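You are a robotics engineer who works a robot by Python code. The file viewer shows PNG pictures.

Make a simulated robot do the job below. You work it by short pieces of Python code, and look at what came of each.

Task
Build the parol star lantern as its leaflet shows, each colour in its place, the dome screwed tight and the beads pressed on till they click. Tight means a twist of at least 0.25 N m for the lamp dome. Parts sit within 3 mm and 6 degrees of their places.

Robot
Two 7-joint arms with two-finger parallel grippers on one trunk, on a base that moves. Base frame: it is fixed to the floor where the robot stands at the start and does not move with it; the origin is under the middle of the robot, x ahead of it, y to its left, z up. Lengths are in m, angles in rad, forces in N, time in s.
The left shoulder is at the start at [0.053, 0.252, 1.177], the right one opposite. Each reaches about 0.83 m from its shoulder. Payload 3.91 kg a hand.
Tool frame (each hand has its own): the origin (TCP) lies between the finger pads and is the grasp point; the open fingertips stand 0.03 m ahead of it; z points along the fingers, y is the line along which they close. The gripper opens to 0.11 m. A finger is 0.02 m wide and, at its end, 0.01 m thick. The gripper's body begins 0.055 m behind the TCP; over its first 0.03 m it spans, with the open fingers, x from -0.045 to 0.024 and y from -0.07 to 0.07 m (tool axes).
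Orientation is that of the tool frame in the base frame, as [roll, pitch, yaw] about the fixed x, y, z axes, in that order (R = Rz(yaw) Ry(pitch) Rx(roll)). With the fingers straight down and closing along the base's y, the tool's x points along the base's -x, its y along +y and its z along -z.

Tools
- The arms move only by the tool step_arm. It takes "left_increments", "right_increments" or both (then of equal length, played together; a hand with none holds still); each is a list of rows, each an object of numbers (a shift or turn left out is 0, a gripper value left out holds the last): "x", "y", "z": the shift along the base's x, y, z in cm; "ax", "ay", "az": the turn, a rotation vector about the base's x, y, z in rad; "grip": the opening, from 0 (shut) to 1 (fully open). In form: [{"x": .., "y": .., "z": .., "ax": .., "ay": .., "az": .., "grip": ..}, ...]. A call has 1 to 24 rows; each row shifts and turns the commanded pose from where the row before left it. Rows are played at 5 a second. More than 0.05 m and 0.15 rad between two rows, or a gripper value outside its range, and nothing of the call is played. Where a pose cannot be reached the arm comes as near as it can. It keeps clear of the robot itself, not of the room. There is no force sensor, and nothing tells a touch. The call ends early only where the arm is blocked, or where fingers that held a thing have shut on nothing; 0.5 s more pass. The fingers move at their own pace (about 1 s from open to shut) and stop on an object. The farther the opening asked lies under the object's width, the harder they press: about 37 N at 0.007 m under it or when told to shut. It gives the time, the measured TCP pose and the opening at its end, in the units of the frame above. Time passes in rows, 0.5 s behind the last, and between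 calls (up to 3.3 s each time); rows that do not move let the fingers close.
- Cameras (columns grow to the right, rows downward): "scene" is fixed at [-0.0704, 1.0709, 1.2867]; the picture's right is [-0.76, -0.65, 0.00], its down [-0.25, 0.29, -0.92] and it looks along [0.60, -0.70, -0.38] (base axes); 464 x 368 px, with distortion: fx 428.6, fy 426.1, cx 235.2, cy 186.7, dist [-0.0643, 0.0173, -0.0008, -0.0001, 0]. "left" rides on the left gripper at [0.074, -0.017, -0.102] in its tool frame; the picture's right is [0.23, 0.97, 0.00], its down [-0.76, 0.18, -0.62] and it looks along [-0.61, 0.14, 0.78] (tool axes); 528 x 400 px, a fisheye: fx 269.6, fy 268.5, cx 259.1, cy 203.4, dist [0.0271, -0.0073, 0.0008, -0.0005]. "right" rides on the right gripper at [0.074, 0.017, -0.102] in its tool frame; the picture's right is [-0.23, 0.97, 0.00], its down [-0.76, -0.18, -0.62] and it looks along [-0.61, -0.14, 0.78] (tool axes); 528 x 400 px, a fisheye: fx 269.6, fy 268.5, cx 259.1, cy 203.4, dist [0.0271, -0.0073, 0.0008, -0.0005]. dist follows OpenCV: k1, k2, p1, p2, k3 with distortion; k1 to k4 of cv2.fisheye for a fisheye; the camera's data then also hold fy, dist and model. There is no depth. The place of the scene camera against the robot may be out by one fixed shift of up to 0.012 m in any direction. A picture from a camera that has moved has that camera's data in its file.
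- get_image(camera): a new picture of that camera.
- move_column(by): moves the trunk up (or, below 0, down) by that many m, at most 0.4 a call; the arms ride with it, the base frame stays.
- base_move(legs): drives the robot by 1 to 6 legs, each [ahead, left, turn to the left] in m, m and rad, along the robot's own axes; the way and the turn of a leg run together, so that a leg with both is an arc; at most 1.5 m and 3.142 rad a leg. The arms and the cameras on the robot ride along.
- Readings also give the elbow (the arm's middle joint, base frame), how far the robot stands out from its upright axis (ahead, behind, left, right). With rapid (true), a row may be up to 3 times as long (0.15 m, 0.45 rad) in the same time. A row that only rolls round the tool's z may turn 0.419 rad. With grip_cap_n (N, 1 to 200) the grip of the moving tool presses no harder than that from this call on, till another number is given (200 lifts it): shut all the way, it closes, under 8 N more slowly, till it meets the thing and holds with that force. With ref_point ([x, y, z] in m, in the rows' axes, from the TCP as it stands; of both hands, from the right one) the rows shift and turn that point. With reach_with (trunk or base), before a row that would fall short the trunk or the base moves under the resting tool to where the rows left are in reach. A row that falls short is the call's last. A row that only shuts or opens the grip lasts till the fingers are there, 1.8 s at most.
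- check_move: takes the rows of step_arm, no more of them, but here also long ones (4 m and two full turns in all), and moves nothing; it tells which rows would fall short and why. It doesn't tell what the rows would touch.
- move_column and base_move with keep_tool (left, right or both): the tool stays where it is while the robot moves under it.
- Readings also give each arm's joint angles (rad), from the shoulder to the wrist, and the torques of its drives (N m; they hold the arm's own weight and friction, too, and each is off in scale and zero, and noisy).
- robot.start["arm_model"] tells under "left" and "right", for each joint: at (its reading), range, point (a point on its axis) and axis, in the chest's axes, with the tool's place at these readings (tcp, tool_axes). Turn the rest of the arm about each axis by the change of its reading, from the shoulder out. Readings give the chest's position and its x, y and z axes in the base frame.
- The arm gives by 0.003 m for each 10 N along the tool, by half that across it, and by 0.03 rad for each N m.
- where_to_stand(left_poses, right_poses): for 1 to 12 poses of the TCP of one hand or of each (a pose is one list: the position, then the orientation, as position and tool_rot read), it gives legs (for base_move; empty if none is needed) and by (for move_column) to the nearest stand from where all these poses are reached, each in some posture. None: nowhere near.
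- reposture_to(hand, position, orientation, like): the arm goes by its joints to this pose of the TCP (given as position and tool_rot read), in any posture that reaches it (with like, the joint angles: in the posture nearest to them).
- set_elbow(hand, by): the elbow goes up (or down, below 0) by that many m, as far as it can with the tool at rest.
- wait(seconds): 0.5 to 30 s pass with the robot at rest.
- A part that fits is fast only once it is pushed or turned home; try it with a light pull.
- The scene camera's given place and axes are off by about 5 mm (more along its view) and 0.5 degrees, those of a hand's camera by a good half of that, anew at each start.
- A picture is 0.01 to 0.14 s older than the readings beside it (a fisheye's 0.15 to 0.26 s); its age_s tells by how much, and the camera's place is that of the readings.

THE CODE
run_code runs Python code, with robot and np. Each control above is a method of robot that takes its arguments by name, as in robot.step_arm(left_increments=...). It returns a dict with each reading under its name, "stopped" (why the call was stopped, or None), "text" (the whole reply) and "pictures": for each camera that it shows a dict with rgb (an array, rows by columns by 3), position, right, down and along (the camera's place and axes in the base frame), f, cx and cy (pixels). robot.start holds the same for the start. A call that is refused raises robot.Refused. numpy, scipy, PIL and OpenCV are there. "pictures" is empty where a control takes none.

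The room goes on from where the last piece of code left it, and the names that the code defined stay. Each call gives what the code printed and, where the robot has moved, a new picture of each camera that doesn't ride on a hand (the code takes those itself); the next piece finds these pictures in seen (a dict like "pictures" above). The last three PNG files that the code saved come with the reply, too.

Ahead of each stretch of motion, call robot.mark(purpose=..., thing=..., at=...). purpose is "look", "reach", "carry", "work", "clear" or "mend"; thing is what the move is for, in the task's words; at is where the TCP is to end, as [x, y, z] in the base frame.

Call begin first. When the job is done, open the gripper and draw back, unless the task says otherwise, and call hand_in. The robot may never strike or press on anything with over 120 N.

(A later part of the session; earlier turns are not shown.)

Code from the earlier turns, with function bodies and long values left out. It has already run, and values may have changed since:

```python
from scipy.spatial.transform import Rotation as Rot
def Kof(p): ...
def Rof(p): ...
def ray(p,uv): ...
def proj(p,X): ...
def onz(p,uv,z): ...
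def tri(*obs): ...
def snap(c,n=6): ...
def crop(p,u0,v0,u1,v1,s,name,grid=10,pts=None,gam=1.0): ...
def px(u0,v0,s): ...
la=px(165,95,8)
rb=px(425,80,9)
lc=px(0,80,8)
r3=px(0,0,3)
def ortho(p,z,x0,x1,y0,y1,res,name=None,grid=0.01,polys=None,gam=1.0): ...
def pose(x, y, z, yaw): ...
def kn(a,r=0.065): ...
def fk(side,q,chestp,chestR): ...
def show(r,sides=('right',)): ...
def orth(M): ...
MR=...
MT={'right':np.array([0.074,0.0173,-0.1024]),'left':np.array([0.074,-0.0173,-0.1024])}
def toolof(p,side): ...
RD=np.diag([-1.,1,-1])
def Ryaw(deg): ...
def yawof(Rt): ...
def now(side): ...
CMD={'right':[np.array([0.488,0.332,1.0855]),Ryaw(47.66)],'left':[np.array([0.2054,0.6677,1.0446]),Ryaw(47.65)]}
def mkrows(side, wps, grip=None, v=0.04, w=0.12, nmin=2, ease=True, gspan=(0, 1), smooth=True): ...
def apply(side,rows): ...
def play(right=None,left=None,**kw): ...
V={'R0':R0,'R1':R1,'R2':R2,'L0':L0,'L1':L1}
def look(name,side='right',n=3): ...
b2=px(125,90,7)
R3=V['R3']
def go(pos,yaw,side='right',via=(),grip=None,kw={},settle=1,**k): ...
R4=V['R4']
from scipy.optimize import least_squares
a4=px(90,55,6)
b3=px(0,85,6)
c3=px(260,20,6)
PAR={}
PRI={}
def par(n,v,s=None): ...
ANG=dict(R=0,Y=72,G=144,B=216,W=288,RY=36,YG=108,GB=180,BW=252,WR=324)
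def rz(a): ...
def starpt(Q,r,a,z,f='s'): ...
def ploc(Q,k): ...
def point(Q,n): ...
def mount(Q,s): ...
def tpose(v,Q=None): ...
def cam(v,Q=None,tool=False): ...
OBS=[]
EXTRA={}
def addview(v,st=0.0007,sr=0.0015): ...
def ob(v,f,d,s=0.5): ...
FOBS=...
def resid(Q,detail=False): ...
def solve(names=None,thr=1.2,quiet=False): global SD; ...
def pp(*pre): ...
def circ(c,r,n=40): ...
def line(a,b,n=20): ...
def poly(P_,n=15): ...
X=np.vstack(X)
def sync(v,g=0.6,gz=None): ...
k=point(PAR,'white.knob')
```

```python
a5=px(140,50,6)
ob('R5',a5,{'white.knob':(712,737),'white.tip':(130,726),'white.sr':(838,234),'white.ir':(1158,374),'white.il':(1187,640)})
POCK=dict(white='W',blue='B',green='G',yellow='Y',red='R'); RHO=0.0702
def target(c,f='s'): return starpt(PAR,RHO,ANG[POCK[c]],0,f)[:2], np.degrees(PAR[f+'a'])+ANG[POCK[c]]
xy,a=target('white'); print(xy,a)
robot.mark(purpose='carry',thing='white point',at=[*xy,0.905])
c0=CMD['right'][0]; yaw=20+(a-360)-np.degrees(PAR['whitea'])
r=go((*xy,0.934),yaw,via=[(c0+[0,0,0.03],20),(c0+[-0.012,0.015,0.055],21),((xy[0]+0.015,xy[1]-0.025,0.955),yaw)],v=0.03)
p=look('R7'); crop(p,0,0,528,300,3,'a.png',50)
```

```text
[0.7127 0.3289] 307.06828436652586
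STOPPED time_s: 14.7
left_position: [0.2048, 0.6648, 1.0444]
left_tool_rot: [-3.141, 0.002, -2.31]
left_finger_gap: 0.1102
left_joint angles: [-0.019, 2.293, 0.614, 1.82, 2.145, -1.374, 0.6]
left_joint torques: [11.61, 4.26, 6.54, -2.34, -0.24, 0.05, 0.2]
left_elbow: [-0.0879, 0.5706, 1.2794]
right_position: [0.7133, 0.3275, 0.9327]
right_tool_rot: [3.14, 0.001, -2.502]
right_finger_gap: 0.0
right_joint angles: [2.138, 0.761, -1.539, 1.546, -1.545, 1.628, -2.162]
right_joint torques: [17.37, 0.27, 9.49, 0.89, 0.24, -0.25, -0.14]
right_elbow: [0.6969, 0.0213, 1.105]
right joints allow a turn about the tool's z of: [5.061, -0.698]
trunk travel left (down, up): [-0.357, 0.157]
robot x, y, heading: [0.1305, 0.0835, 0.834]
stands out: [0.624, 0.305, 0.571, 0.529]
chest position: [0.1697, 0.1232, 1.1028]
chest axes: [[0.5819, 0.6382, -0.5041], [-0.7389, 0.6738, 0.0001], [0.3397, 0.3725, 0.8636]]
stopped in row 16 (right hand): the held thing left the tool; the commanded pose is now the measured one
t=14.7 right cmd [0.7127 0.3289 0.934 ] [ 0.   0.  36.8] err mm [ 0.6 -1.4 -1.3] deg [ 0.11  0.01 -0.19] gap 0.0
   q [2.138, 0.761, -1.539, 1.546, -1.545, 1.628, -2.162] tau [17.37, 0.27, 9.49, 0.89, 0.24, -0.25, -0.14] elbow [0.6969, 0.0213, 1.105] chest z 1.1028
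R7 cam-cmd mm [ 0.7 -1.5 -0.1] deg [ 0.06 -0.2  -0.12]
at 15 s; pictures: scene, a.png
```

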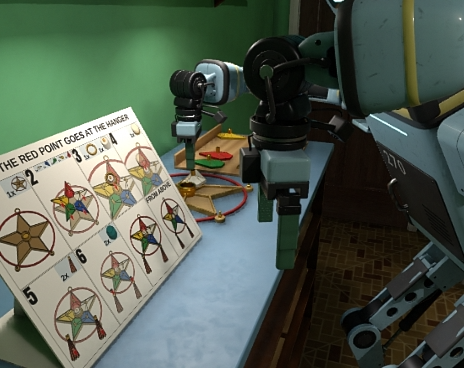

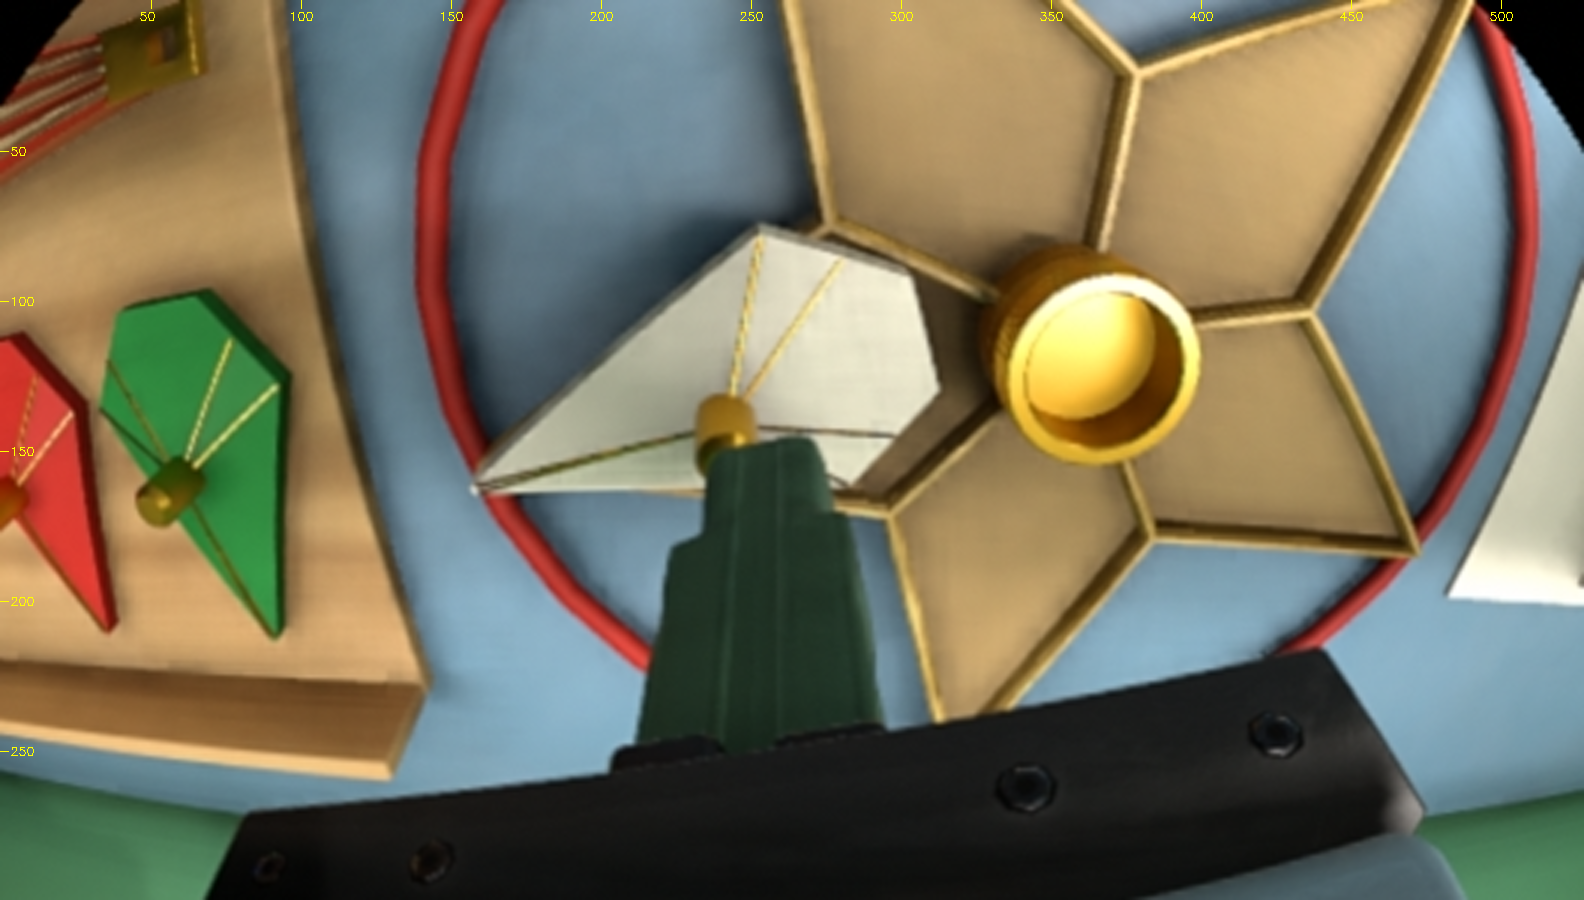

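```python
R7=V['R7']
crop(R7,145,55,410,200,6,'a.png')
crop(R7,250,0,528,250,5,'b.png')
S=snap('scene',4); crop(S,160,130,260,230,10,'c.png')
```

```text
at 15 s; pictures: a.png, b.png, c.png
```

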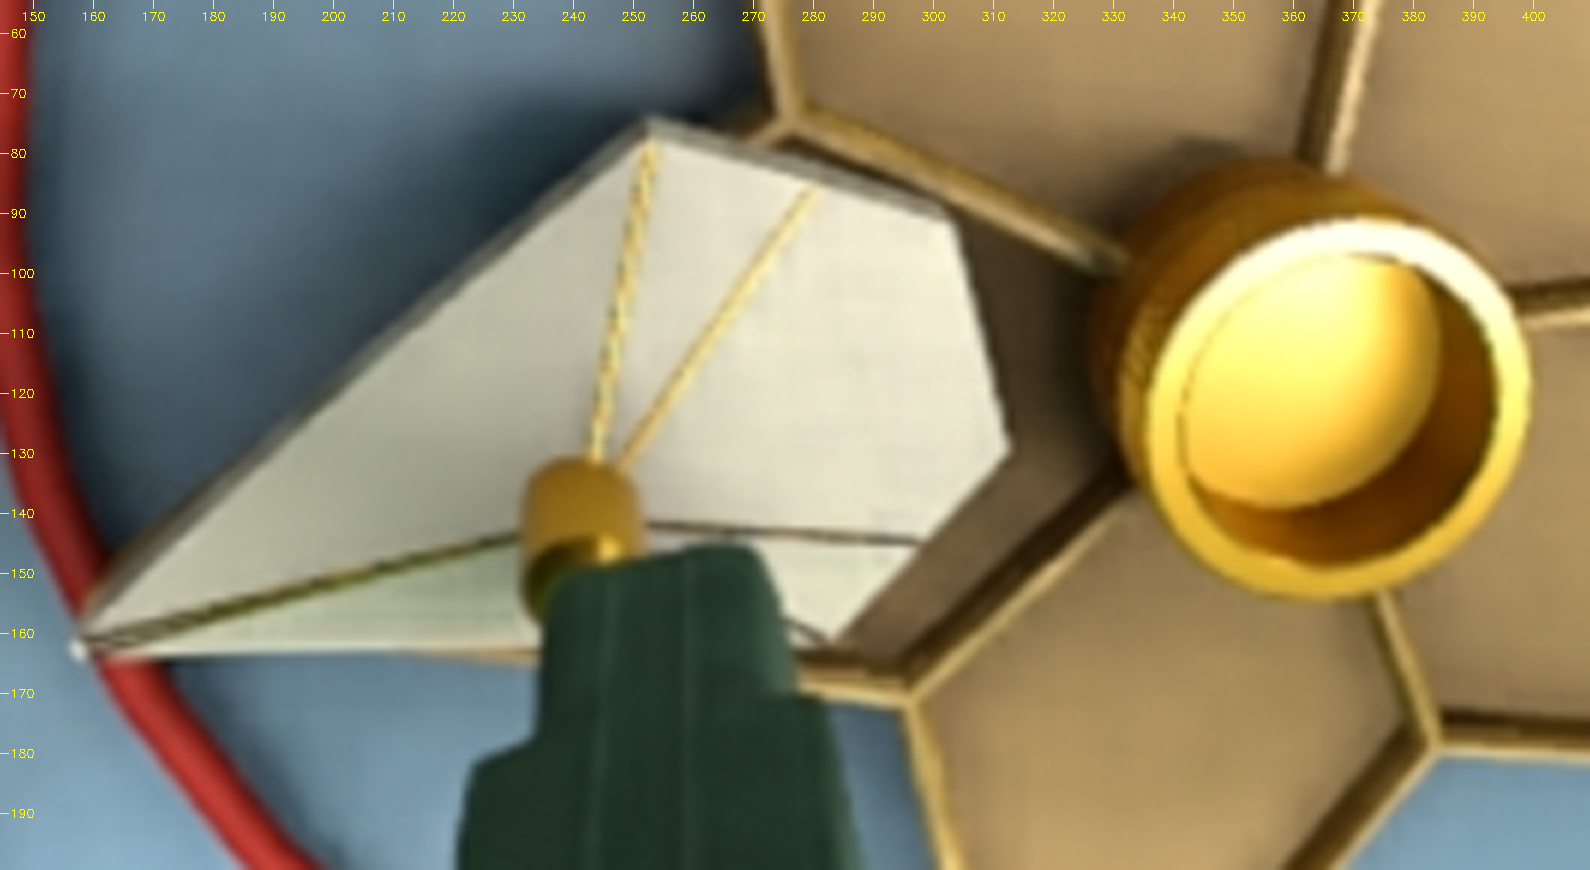

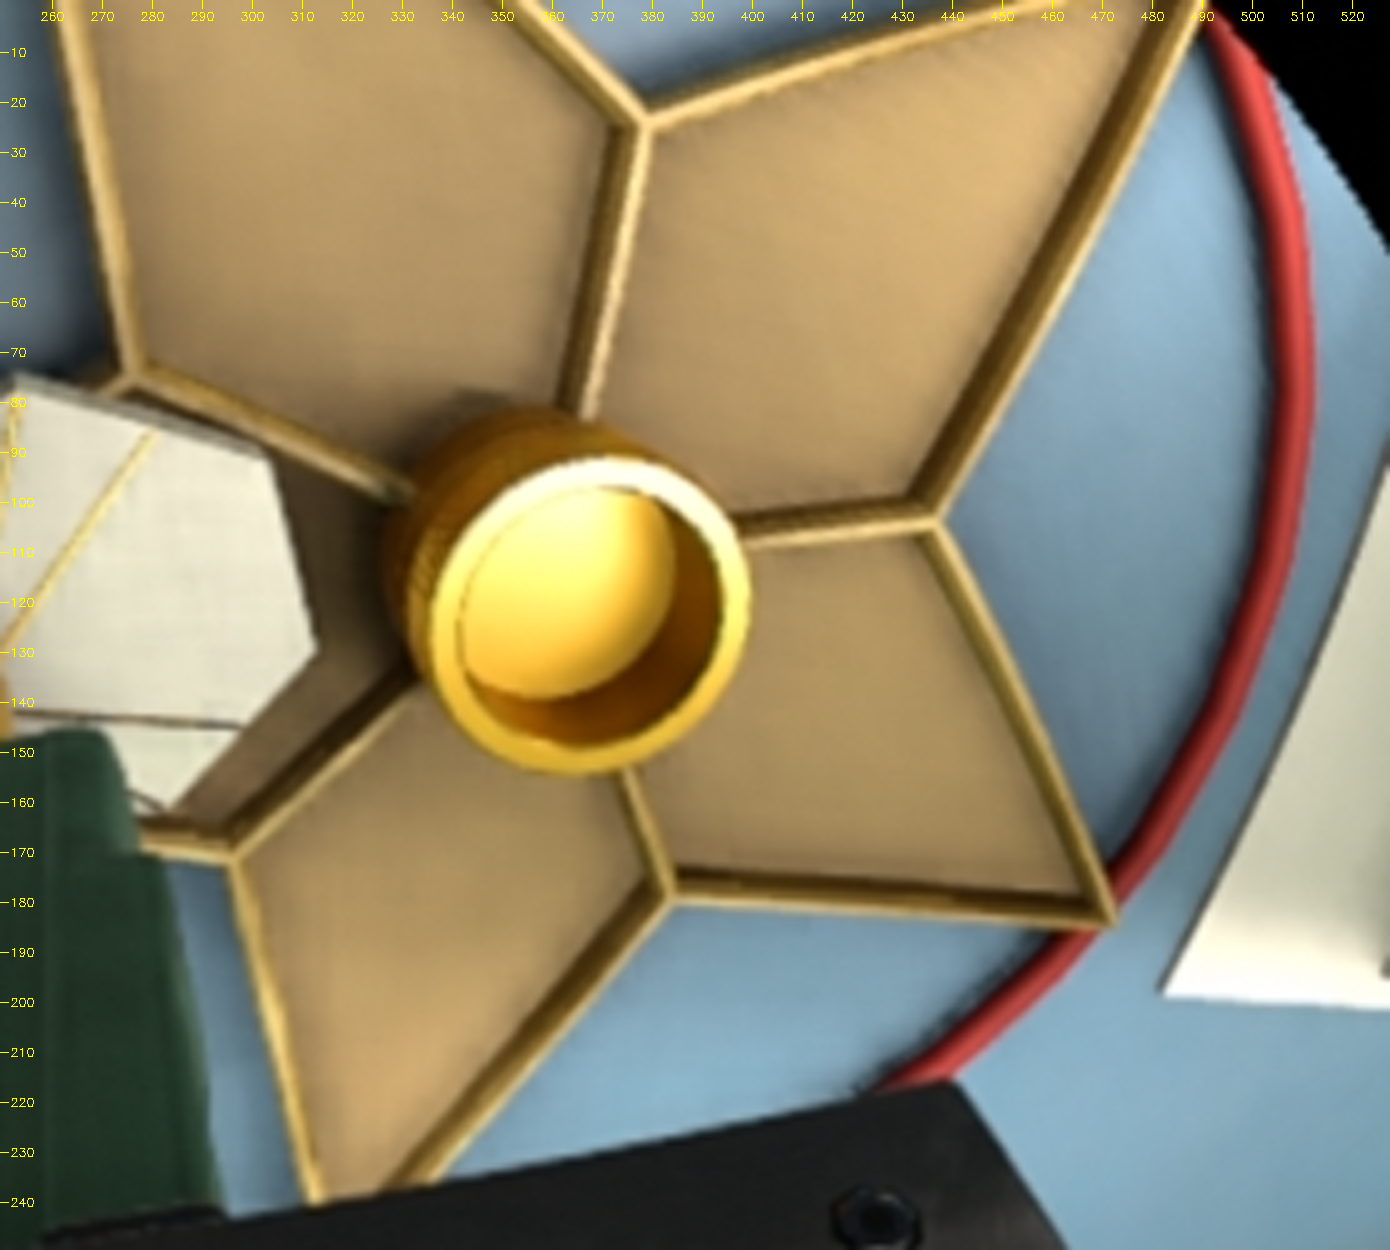

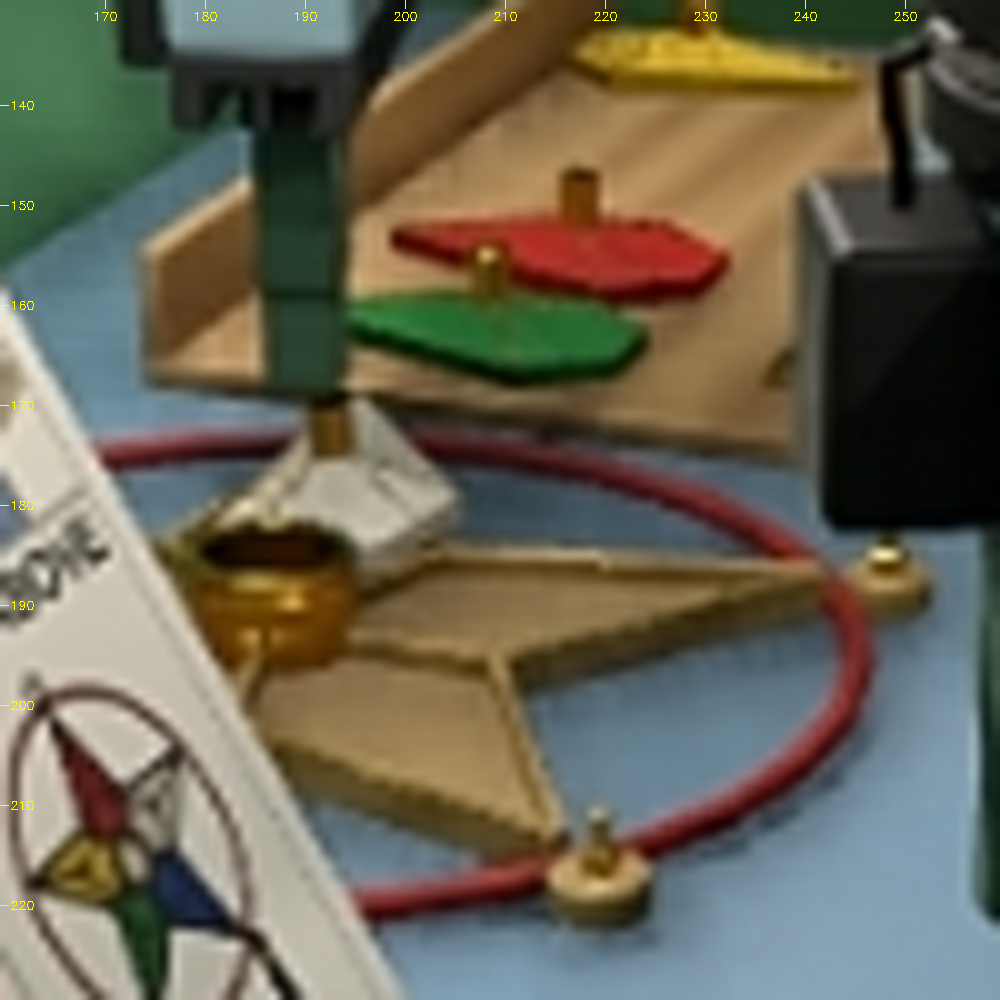

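```python
a7=px(145,55,6); b7=px(250,0,5)
ob('R7',b7,{'in.GB':(647,124),'in.BW':(134,383),'in.YG':(938,526),'in.RY':(675,899),'in.WR':(232,860),'tip.Y':(1116,921),'hub':(591,614)})
ob('R7',r3,{'green.knob':(156,508),'green.tip':(275,639),'green.sr':(101,409),'red.tip':(109,632)},0.7)
solve(); pp('right','s','R','z','p','f','white')
def fit6(v,d,x0,tool=False,pri=None):
    c=cam(v,tool=tool); L=np.array([ploc(PAR,k)-[0,0,PAR['ze']] for k in d]); U=np.array(list(d.values()))
    def f(x):
        e=(proj(c,L@Rot.from_euler('xyz',x[3:]).as_matrix().T+x[:3])-U).ravel()/0.5
        return e if pri is None else np.r_[e,(x-x0)/pri]
    s=least_squares(f,x0,x_scale=[.001]*3+[.02]*3); sd=np.sqrt(np.diag(np.linalg.inv(s.jac.T@s.jac)))
    print('pos',s.x[:3],'rpy',np.degrees(s.x[3:]).round(1),'sd',(sd[:3]*1000).round(1),np.degrees(sd[3:]).round(1),'res',np.abs(s.fun).max()*.5); return s.x
x=fit6('R7',{'tip':a7(74,648),'sr':a7(650,140),'ir':a7(950,226),'il':a7(1012,450),'sl':a7(828,648),'knob':a7(582,592)},[.72,.32,.87,0,0,-1.0])
print(x[:3]+Rot.from_euler('xyz',x[3:]).apply([0,0,0.018]), target('white'))
print('leaflet back corner',tri((cam('R7'),b7(1160,993)),(cam('R3'),c3(1270,1214))), onz(cam('L0'),r3(1095,345),0.853))
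hc=point(PAR,'hub'); X=np.vstack([circ(hc,0.0215),circ(hc,0.0175),circ(hc-[0,0,0.017],0.0175),circ(hc-[0,0,0.024],0.023)]+[line(point(PAR,'in.'+k)-[0,0,dz]+rz(PAR['sa']+np.radians(ANG[k]))@[0,s*0.0012,0],np.r_[hc[:2],PAR['zr']-dz]+rz(PAR['sa']+np.radians(ANG[k]))@[0,s*0.0012,0]) for k in ['GB','YG','WR'] for dz,s in [(0,1),(0,-1),(0.006,-1 if k=='WR' else 1)]])
crop(R7,290,10,450,190,7,'a.png',pts=proj(cam('R7'),X))
```

```text
rms px 0.40870035232105245
[(('L0', 'green.ir'), array([-1.7,  0.5])), (('R5', 'white.tip'), array([-0.2,  1.5])), (('R7', 'hub'), array([0.1, 1.2])), (('R0', 'finger-1-1'), array([ 0. , -1.6])), (('R0', 'finger-11'), array([0.2, 1.3]))]
righttx=-2.0(0.6); rightrx=-0.12d(0.11); rightty=0.4(0.3); rightry=0.05d(0.09); righttz=2.3(0.9); rightrz=-0.06d(0.08); sx=671.0(0.8); sy=384.9(0.7); sa=19.11d(0.11); Rt=144.7(0.5); Ri=62.4(0.3); zr=864.0(1.4); Rp=163.2(0.5); zp=860.1(1.4); zpin=875.2(2.0); zh=880.9(1.4); pa=63.8(0.3); pxs=-19.2(0.2); pw=33.1(0.2); pxi=-45.6(0.3); pwi=14.4(0.2); ze=866.0(1.1); zk=890.7(1.1); fw=9.1(0.2); fe=0.5(0.2); fz=29.9(0.5); fx=0.0(0.3); whitex=900.0(0.8); whitey=29.7(0.5); whitea=-69.96d(0.21); R0tx=-0.2(0.6); R0rx=-0.07d(0.08); R0ty=0.1(0.6); R0ry=-0.00d(0.08); R0tz=-0.2(0.6); R0rz=0.10d(0.08); flamex=812.8(1.0); flamey=-132.4(2.0); flamez=889.2(2.3); R3tx=-0.2(0.4); R3rx=0.04d(0.07); R3ty=0.1(0.5); R3ry=0.03d(0.08); R3tz=-0.1(0.5); R3rz=0.00d(0.06); R4tx=0.0(0.5); R4rx=-0.03d(0.08); R4ty=-0.5(0.5); R4ry=-0.00d(0.08); R4tz=-0.5(0.5); R4rz=-0.02d(0.08); R5tx=0.1(0.5); R5rx=-0.02d(0.09); R5ty=0.2(0.5); R5ry=-0.02d(0.09); R5tz=0.4(0.5); R5rz=0.01d(0.08); R7tx=-0.2(0.5); R7rx=0.03d(0.08); R7ty=0.5(0.5); R7ry=0.03d(0.08); R7tz=0.0(0.5); R7rz=-0.06d(0.08)
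pos [0.7148 0.3166 0.8712] rpy [ -6.6  -2.3 -48.2] sd [0.3 0.2 0.6] [0.6 0.4 0.2] res 0.6933274239791558
[0.7159 0.3186 0.8891] (array([0.7134, 0.3289]), np.float64(307.10560003182485))
leaflet back corner (array([0.6746, 0.5702, 0.8569]), [0.8, 0.8]) [0.4976 0.506  0.853 ]
at 15 s; pictures: a.png
```

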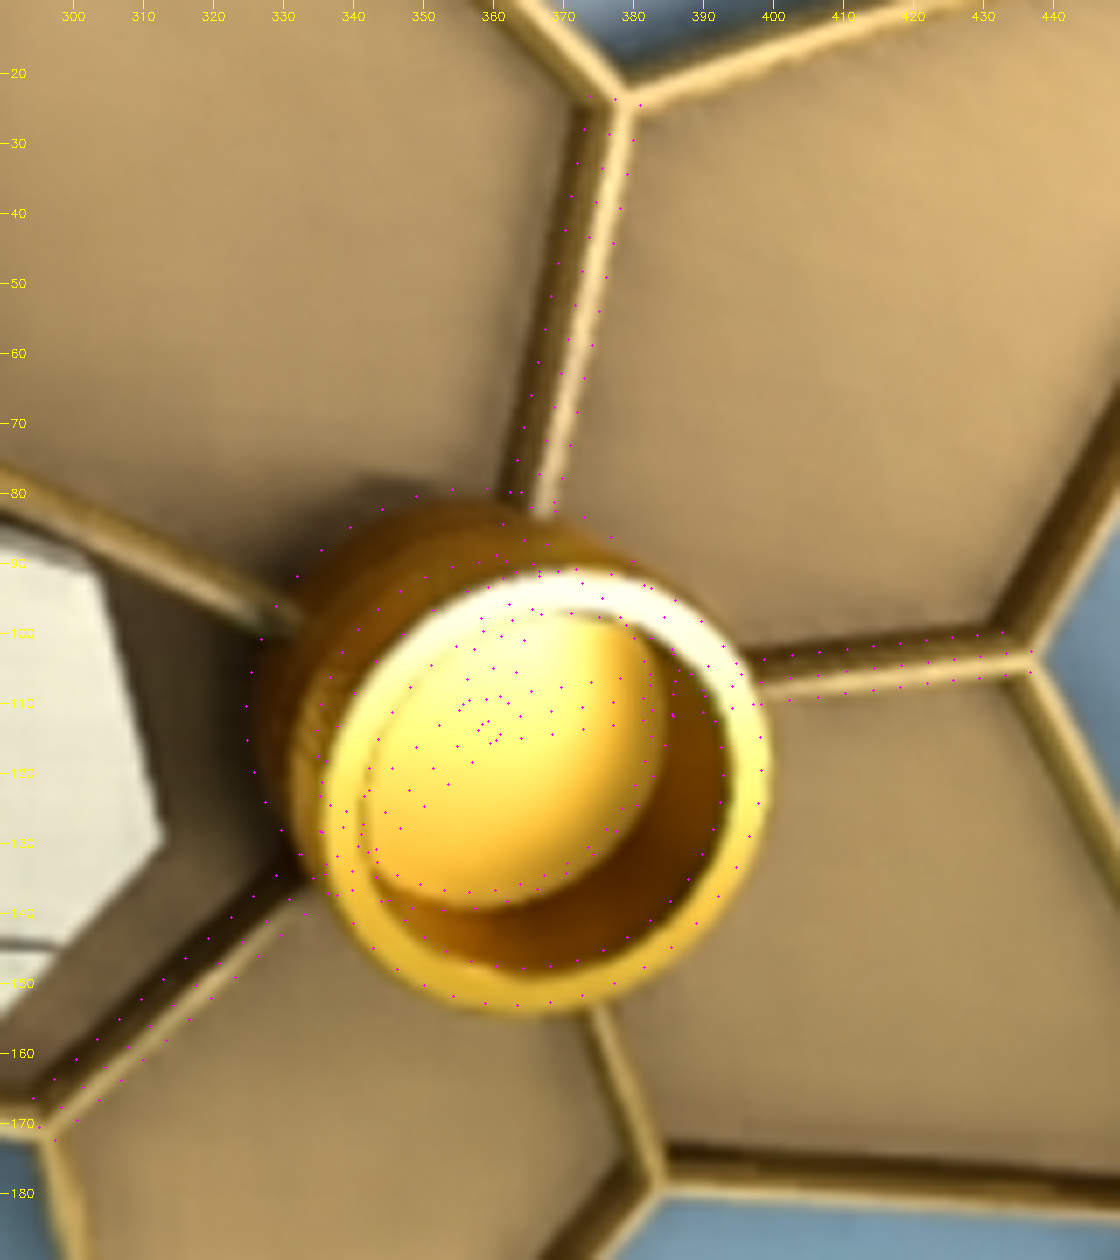

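```python
sync('R7',1.0)
Rp=Rot.from_euler('xyz',x[3:]).as_matrix(); Rt=Rp@Ryaw(90); g=x[:3]+Rp@[0,0,0.0415]
robot.mark(purpose='mend',thing='white point',at=list(g))
r=go(g,Rt,via=[(g+Rp@[0,0,0.021],Rt)],grip=0.24,v=0.008,gspan=(0,0.25))
p=look('R8')
r=play(right=[{'grip':0.0}],grip_cap_n=10)
p=look('R9')
crop(V['R8'],140,50,370,210,6,'a.png'); crop(V['R9'],140,50,370,210,6,'b.png')
```

```text
t=16.7 right cmd [0.7173 0.3211 0.9124] [-2.3  6.6 41.5] err mm [-0.6 -2.9 -0.6] deg [-0.06  0.14 -0.15] gap 0.0258
   q [2.107, 0.723, -1.56, 1.45, -1.508, 1.695, -2.304] tau [17.8, 0.16, 9.25, 0.94, 0.31, -0.09, -0.08] elbow [0.6956, 0.0311, 1.0947] chest z 1.1028
R8 cam-cmd mm [ 0.5 -2.6 -0.4] deg [ 0.05  0.1  -0.13]
t=18.3 right cmd [0.7173 0.3211 0.9124] [-2.3  6.6 41.5] err mm [-0.6 -2.9 -0.7] deg [-0.06  0.14 -0.15] gap 0.0119
   q [2.107, 0.724, -1.56, 1.45, -1.508, 1.695, -2.304] tau [18.17, -0.11, 9.15, 0.59, 0.26, -0.03, -0.09] elbow [0.6956, 0.0311, 1.0947] chest z 1.1028
R9 cam-cmd mm [ 0.5 -2.6 -0.5] deg [ 0.05  0.1  -0.14]
at 18 s; pictures: scene, a.png, b.png
```

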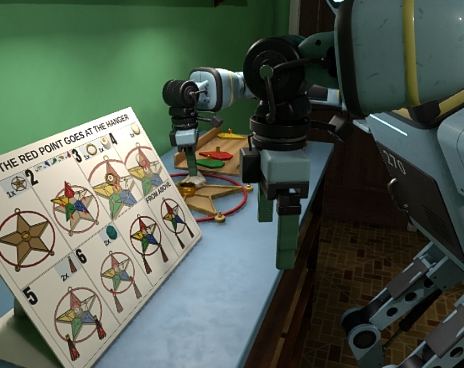

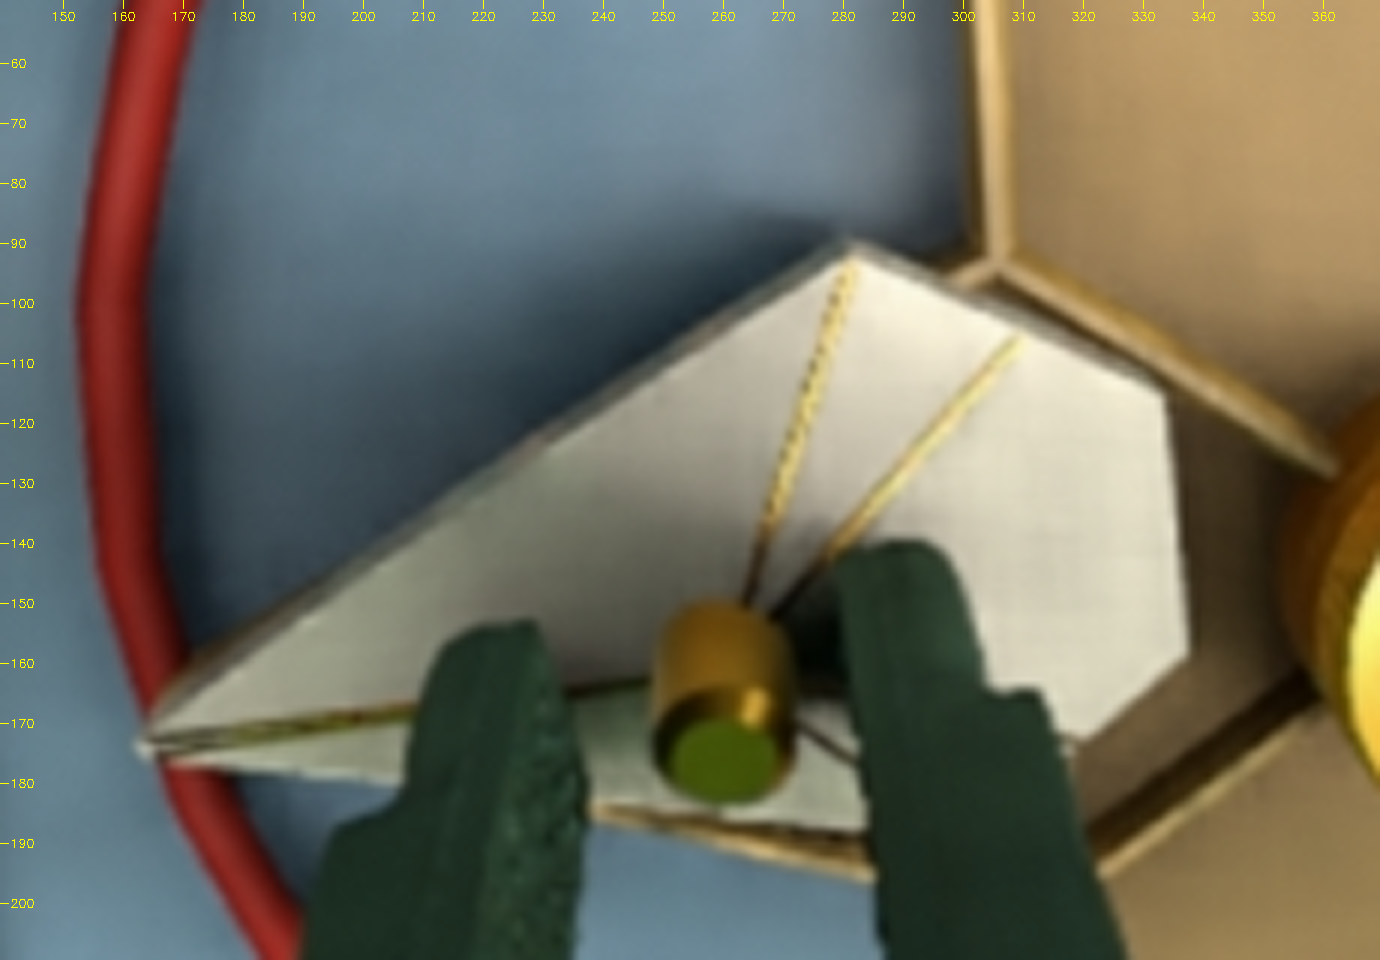

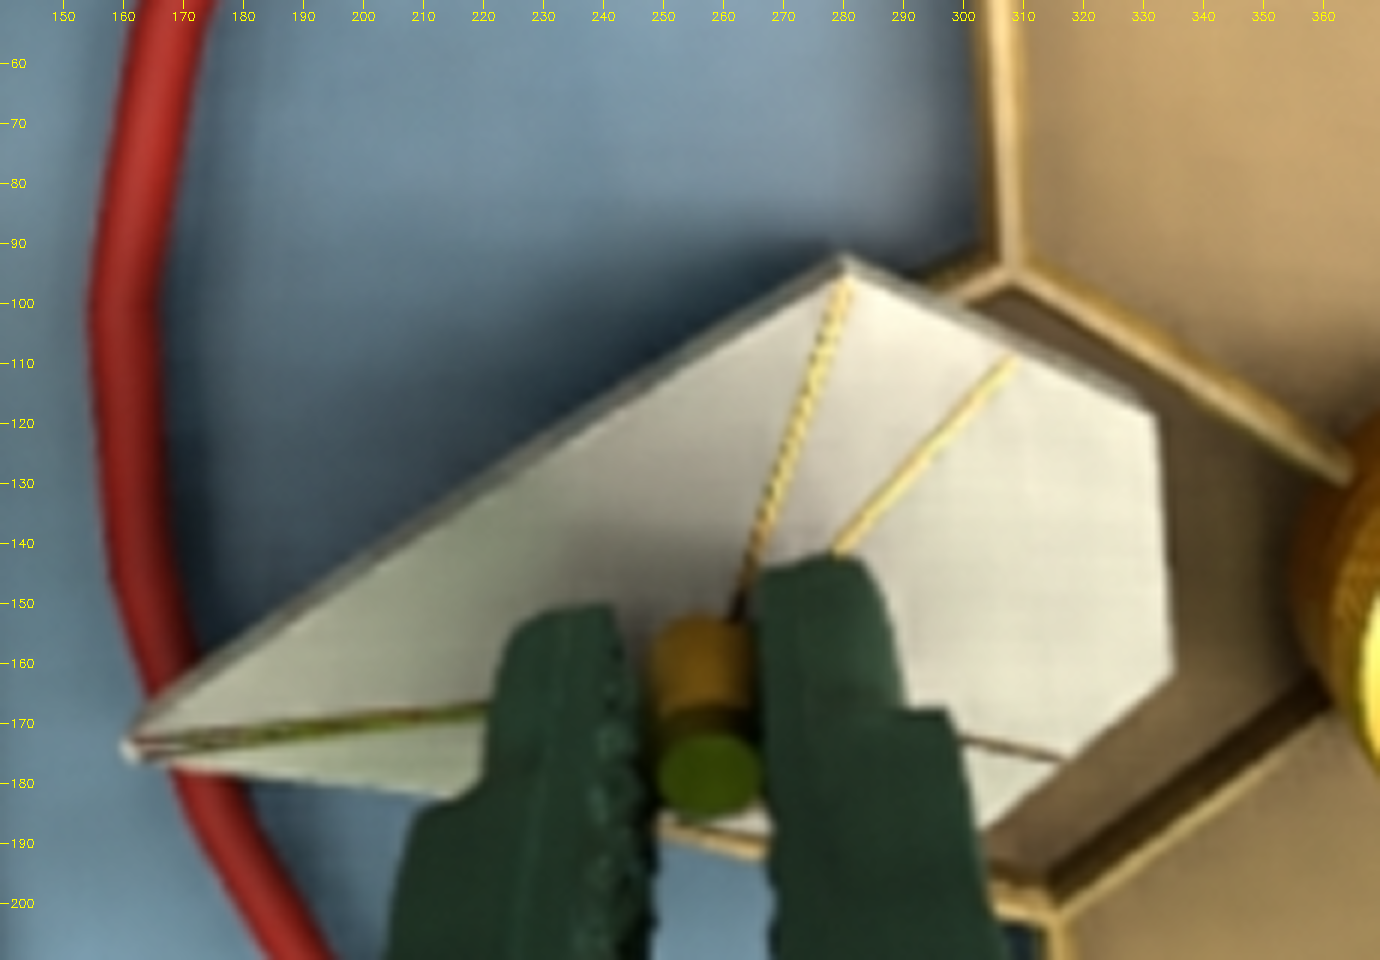

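```python
def inhand(v,d,yaw_rel=-90):
    # pose of the held panel (edge plane, under knob) in the tool's upright frame (tool frame turned by RD)
    c=cam(v,tool=True); L=np.array([ploc(PAR,k)-[0,0,PAR['ze']] for k in d]); U=np.array(list(d.values()))
    x0=np.array([0,0,-0.041,0,0,np.radians(yaw_rel)]); pri=np.array([.003,.001,.004,.05,.05,.3])
    f=lambda x:np.r_[(proj(c,(L@Rot.from_euler('xyz',x[3:]).as_matrix().T+x[:3])@RD)-U).ravel()/0.6,(x-x0)/pri]
    s=least_squares(f,x0,x_scale=[.001]*3+[.02]*3)
    print('in hand mm',(s.x[:3]*1000).round(1),'rpy',np.degrees(s.x[3:]).round(1),'res',(np.abs(s.fun[:-6]).max()*.6).round(1)); return s.x
h6=inhand('R6',{'tip':a5(120,737),'sr':a5(828,242),'ir':a5(1148,381),'il':a5(1177,648),'knob':a5(702,747)})
h9=inhand('R9',{'tip':a5(122,750),'sr':a5(846,279),'ir':a5(1156,416),'il':a5(1177,671),'knob':a5(708,776)})
def toolfor(h,xyz,a):
    Rh=Rot.from_euler('xyz',h[3:]).as_matrix(); U=rz(np.radians(a))@Rh.T
    return np.array(xyz)-U@h[:3],U@RD
xy,a=target('white'); t,Rt=toolfor(h9,[*xy,0.872],a); print(t,yawof(Rt))
sync('R9',0.6)
r=go(t,Rt,via=[(CMD['right'][0]+[0,0.002,0.005],CMD['right'][1])],v=0.007,settle=2)
p=look('R10'); crop(p,140,50,400,210,6,'a.png')
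```

```text
in hand mm [ -1.4  -0.3 -40.4] rpy [ -1.    0.3 -90. ] res 0.4
in hand mm [  1.1  -0.3 -40.2] rpy [ -2.6  -0.  -91.1] res 0.7
[0.7109 0.3274 0.9121] [-0.0477 -2.5624 38.2296]
t=19.6 right cmd [0.7109 0.3274 0.9121] [-0.  -2.6 38.2] err mm [-1.6 -0.6  1.2] deg [ 0.33 -0.2   0.2 ] gap 0.0119
   q [2.098, 0.784, -1.543, 1.606, -1.609, 1.571, -2.159] tau [17.76, 0.27, 9.66, 0.46, 0.28, -0.1, -0.13] elbow [0.6969, 0.0138, 1.0938] chest z 1.1028
R10 cam-cmd mm [-0.1  0.4  1.7] deg [ 0.36 -0.02  0.22]
at 20 s; pictures: scene, a.png
```

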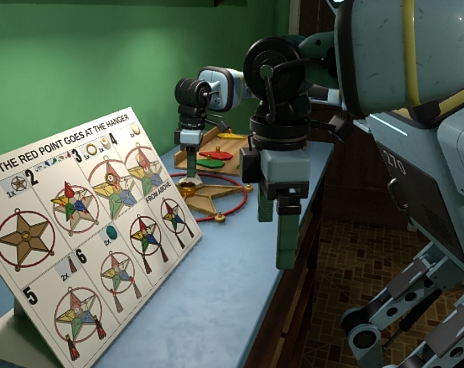

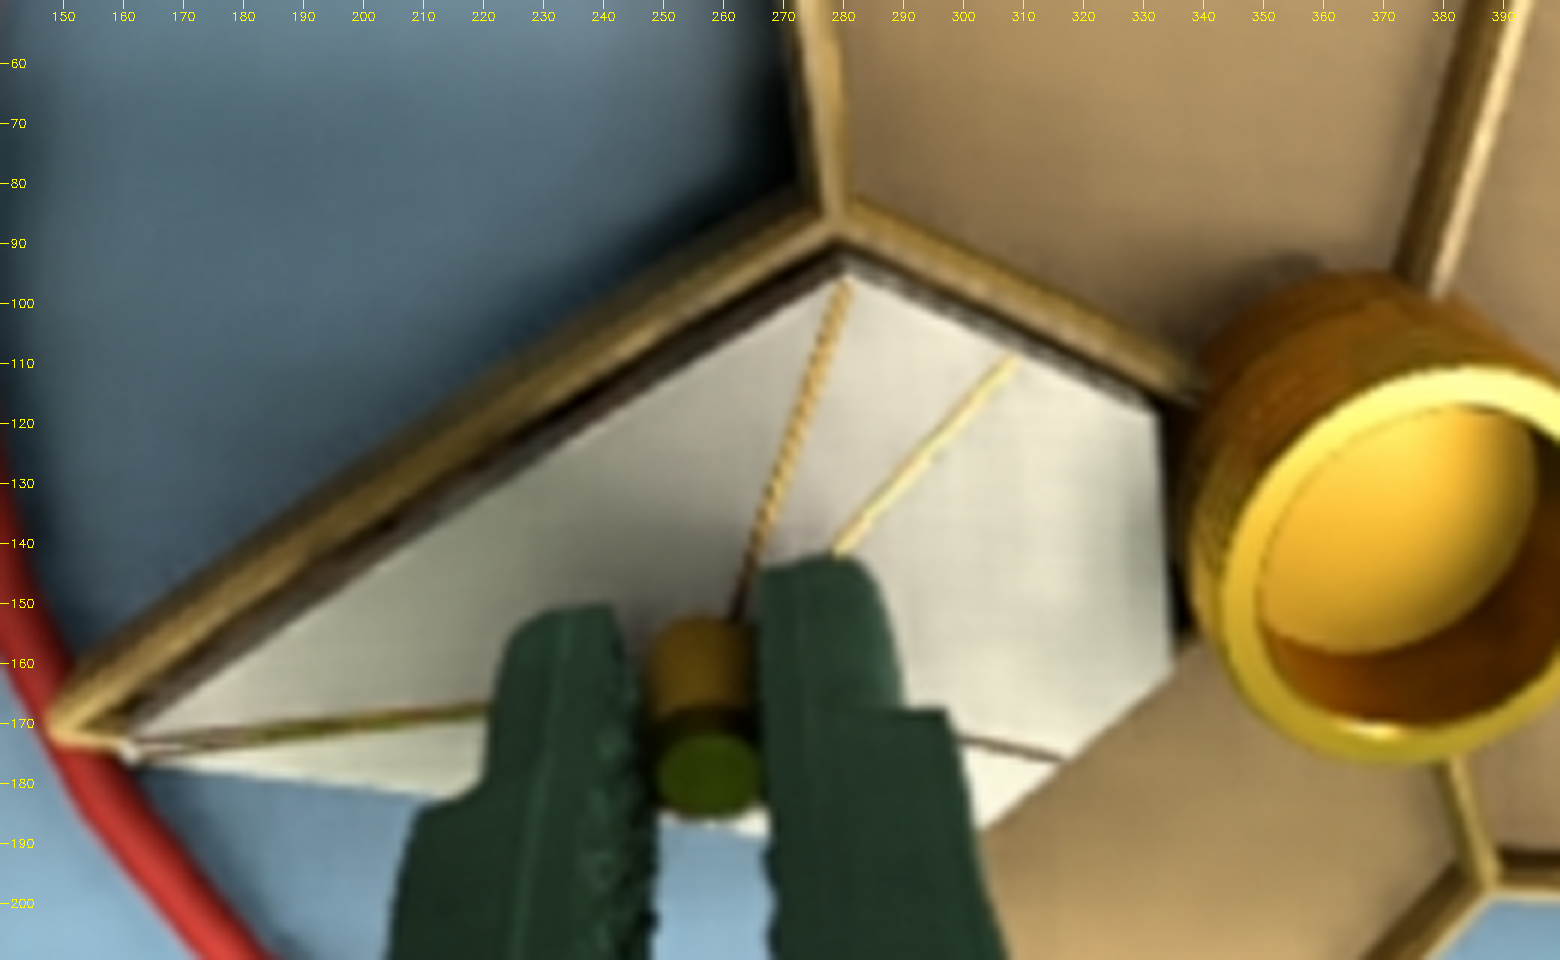

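```python
def viewnames(v): return [v+a+k for a in 'tr' for k in 'xyz']
ob('R10',a5,{'tip.W':(52,726),'in.BW':(838,229),'in.RY':(1490,889)})
solve(viewnames('R10'),thr=1.8); pp('R10')
def offset(v,h,c,f='s'):
    t,Rt=tpose(v); U=Rt@RD; pos=t+U@h[:3]; e=Rot.from_matrix(U@Rot.from_euler('xyz',h[3:]).as_matrix()).as_euler('xyz',degrees=True)
    xy,a=target(c,f); da=(a-e[2]+180)%360-180; d=np.r_[xy,PAR['zr']-0.001]-pos
    print('panel',pos,e.round(1),'need mm',(d*1000).round(1),'deg',round(da,2)); return d,da
d,da=offset('R10',h9,'white')
```

```text
rms px 0.4315087805034837
[]
R10tx=-0.9(0.4); R10rx=-0.03d(0.08); R10ty=-0.7(0.4); R10ry=-0.01d(0.09); R10tz=-1.2(0.6); R10rz=0.12d(0.10)
panel [0.7123 0.3288 0.8725] [  0.2   0.3 -52.6] need mm [ 1.   0.1 -9.4] deg -0.33
at 20 s; pictures: none, as the robot has not moved
```

```python
def rel(d,da=0,side='right',**k): return go(CMD[side][0]+np.array(d),rz(np.radians(da))@CMD[side][1],side=side,**k)
robot.mark(purpose='carry',thing='white point',at=list(CMD['right'][0]+d))
r=rel(d,da,v=0.005)
p=look('R11'); crop(p,140,50,400,210,6,'a.png')
```

```text
t=20.5 right cmd [0.712  0.3276 0.9027] [-0.  -2.6 37.9] err mm [-1.5  0.4  3.5] deg [0.12 0.07 0.07] gap 0.0119
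   q [2.087, 0.778, -1.545, 1.595, -1.616, 1.562, -2.155] tau [14.38, -0.71, 7.65, 0.18, -0.05, -0.68, -0.1] elbow [0.7004, 0.0145, 1.0897] chest z 1.1028
R11 cam-cmd mm [-0.8 -0.8  4.2] deg [0.23 0.12 0.09]
at 21 s; pictures: scene, a.png
```

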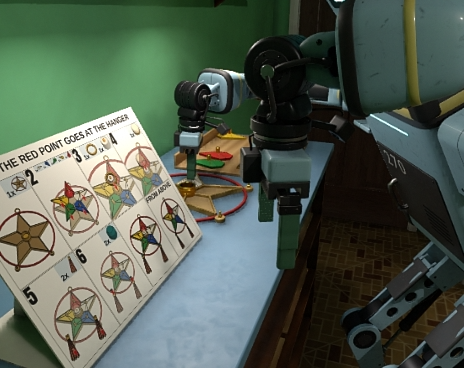

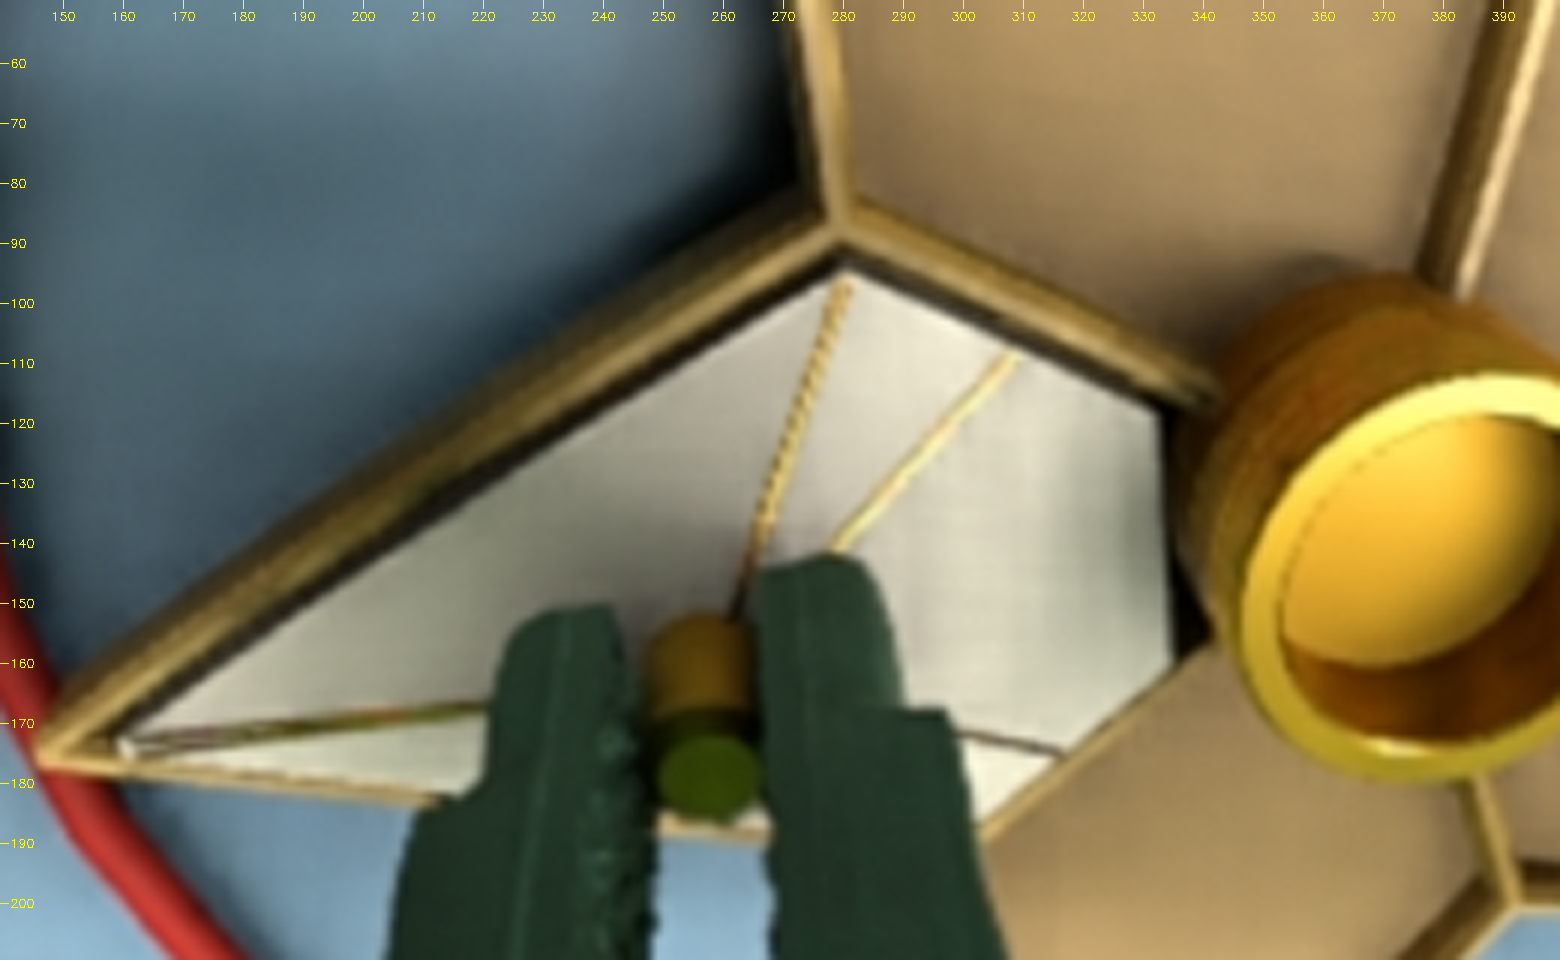

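```python
ob('R11',a5,{'tip.W':(42,758),'in.BW':(842,232),'in.RY':(1517,902)})
solve(viewnames('R11'),thr=1.8); pp('R11')
h11=inhand('R11',{'tip':a5(118,748),'sr':a5(845,276),'ir':a5(1157,414),'il':a5(1175,664),'knob':a5(708,779)})
d,da=offset('R11',h11,'white')
S=snap('scene',6); crop(S,170,155,220,205,18,'b.png',5)
crop(V['R11'],250,80,360,210,9,'a.png',gam=0.7)
```

```text
rms px 0.43887162161739807
[]
R11tx=-0.1(0.3); R11rx=0.03d(0.08); R11ty=0.4(0.3); R11ry=-0.00d(0.09); R11tz=-0.0(0.4); R11rz=0.03d(0.08)
in hand mm [  0.4  -0.4 -39.9] rpy [ -4.2  -0.1 -91.1] res 0.6
panel [0.713  0.3284 0.867 ] [ -1.6   0.1 -53.1] need mm [ 0.4  0.5 -4. ] deg 0.24
at 21 s; pictures: b.png, a.png
```

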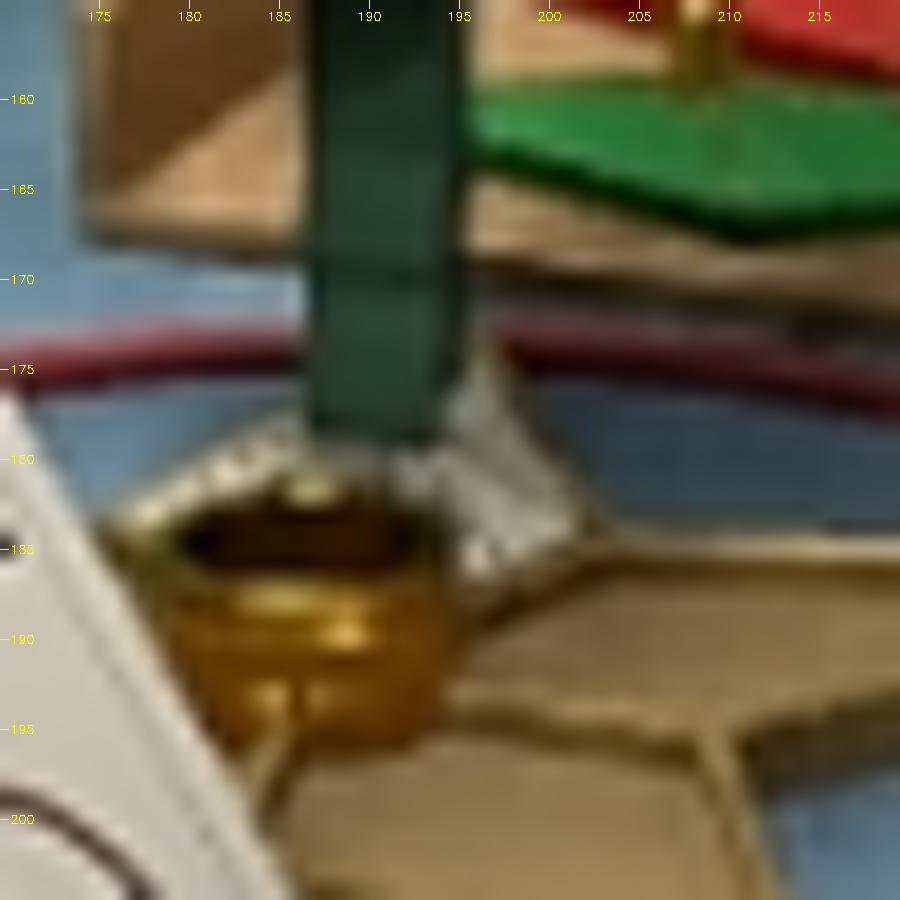

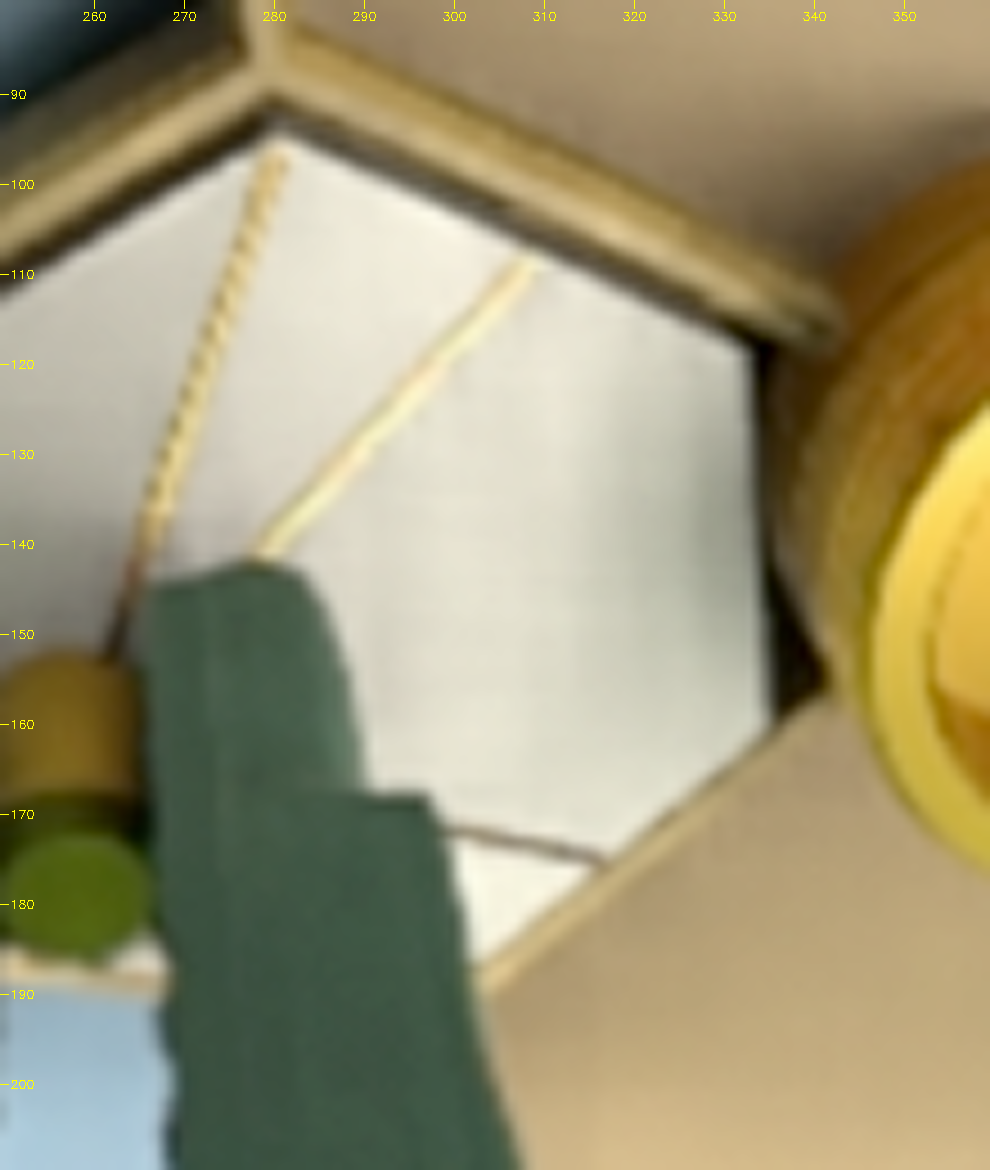

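```python
robot.mark(purpose='clear',thing='white point',at=list(CMD['right'][0]+[0,0,0.04]))
r=play(right=[{'z':0.15,'grip':0.24},{'x':0.0}])
r=go(CMD['right'][0]+[0,-0.004,0.042],36,v=0.025)
p=look('R12'); crop(p,140,30,400,190,6,'a.png')
k=point(PAR,'blue.knob'); print(k,np.degrees(PAR['bluea']))
```

```text
t=21.6 right cmd [0.712  0.3276 0.9042] [-0.  -2.6 37.9] err mm [-2.5  0.9  0.1] deg [0.12 0.07 0.07] gap 0.0259
   q [2.086, 0.778, -1.545, 1.597, -1.616, 1.56, -2.155] tau [16.2, 1.03, 8.66, 0.81, -0.01, -0.19, -0.09] elbow [0.7004, 0.0145, 1.0897] chest z 1.1017
t=22.5 right cmd [0.712  0.3236 0.9462] [ 0.  0. 36.] err mm [-1.3  1.4  0.7] deg [-0.11 -0.01  0.13] gap 0.0261
   q [2.145, 0.766, -1.508, 1.553, -1.539, 1.667, -2.15] tau [17.9, -0.52, 9.36, 0.42, 0.29, -0.08, -0.12] elbow [0.6984, 0.0189, 1.1084] chest z 1.1017
R12 cam-cmd mm [0.9 0.9 0.8] deg [-0.11 -0.    0.21]
[ 0.7496 -0.0001  0.8907] -84.92831019121869
at 22 s; pictures: scene, a.png
```

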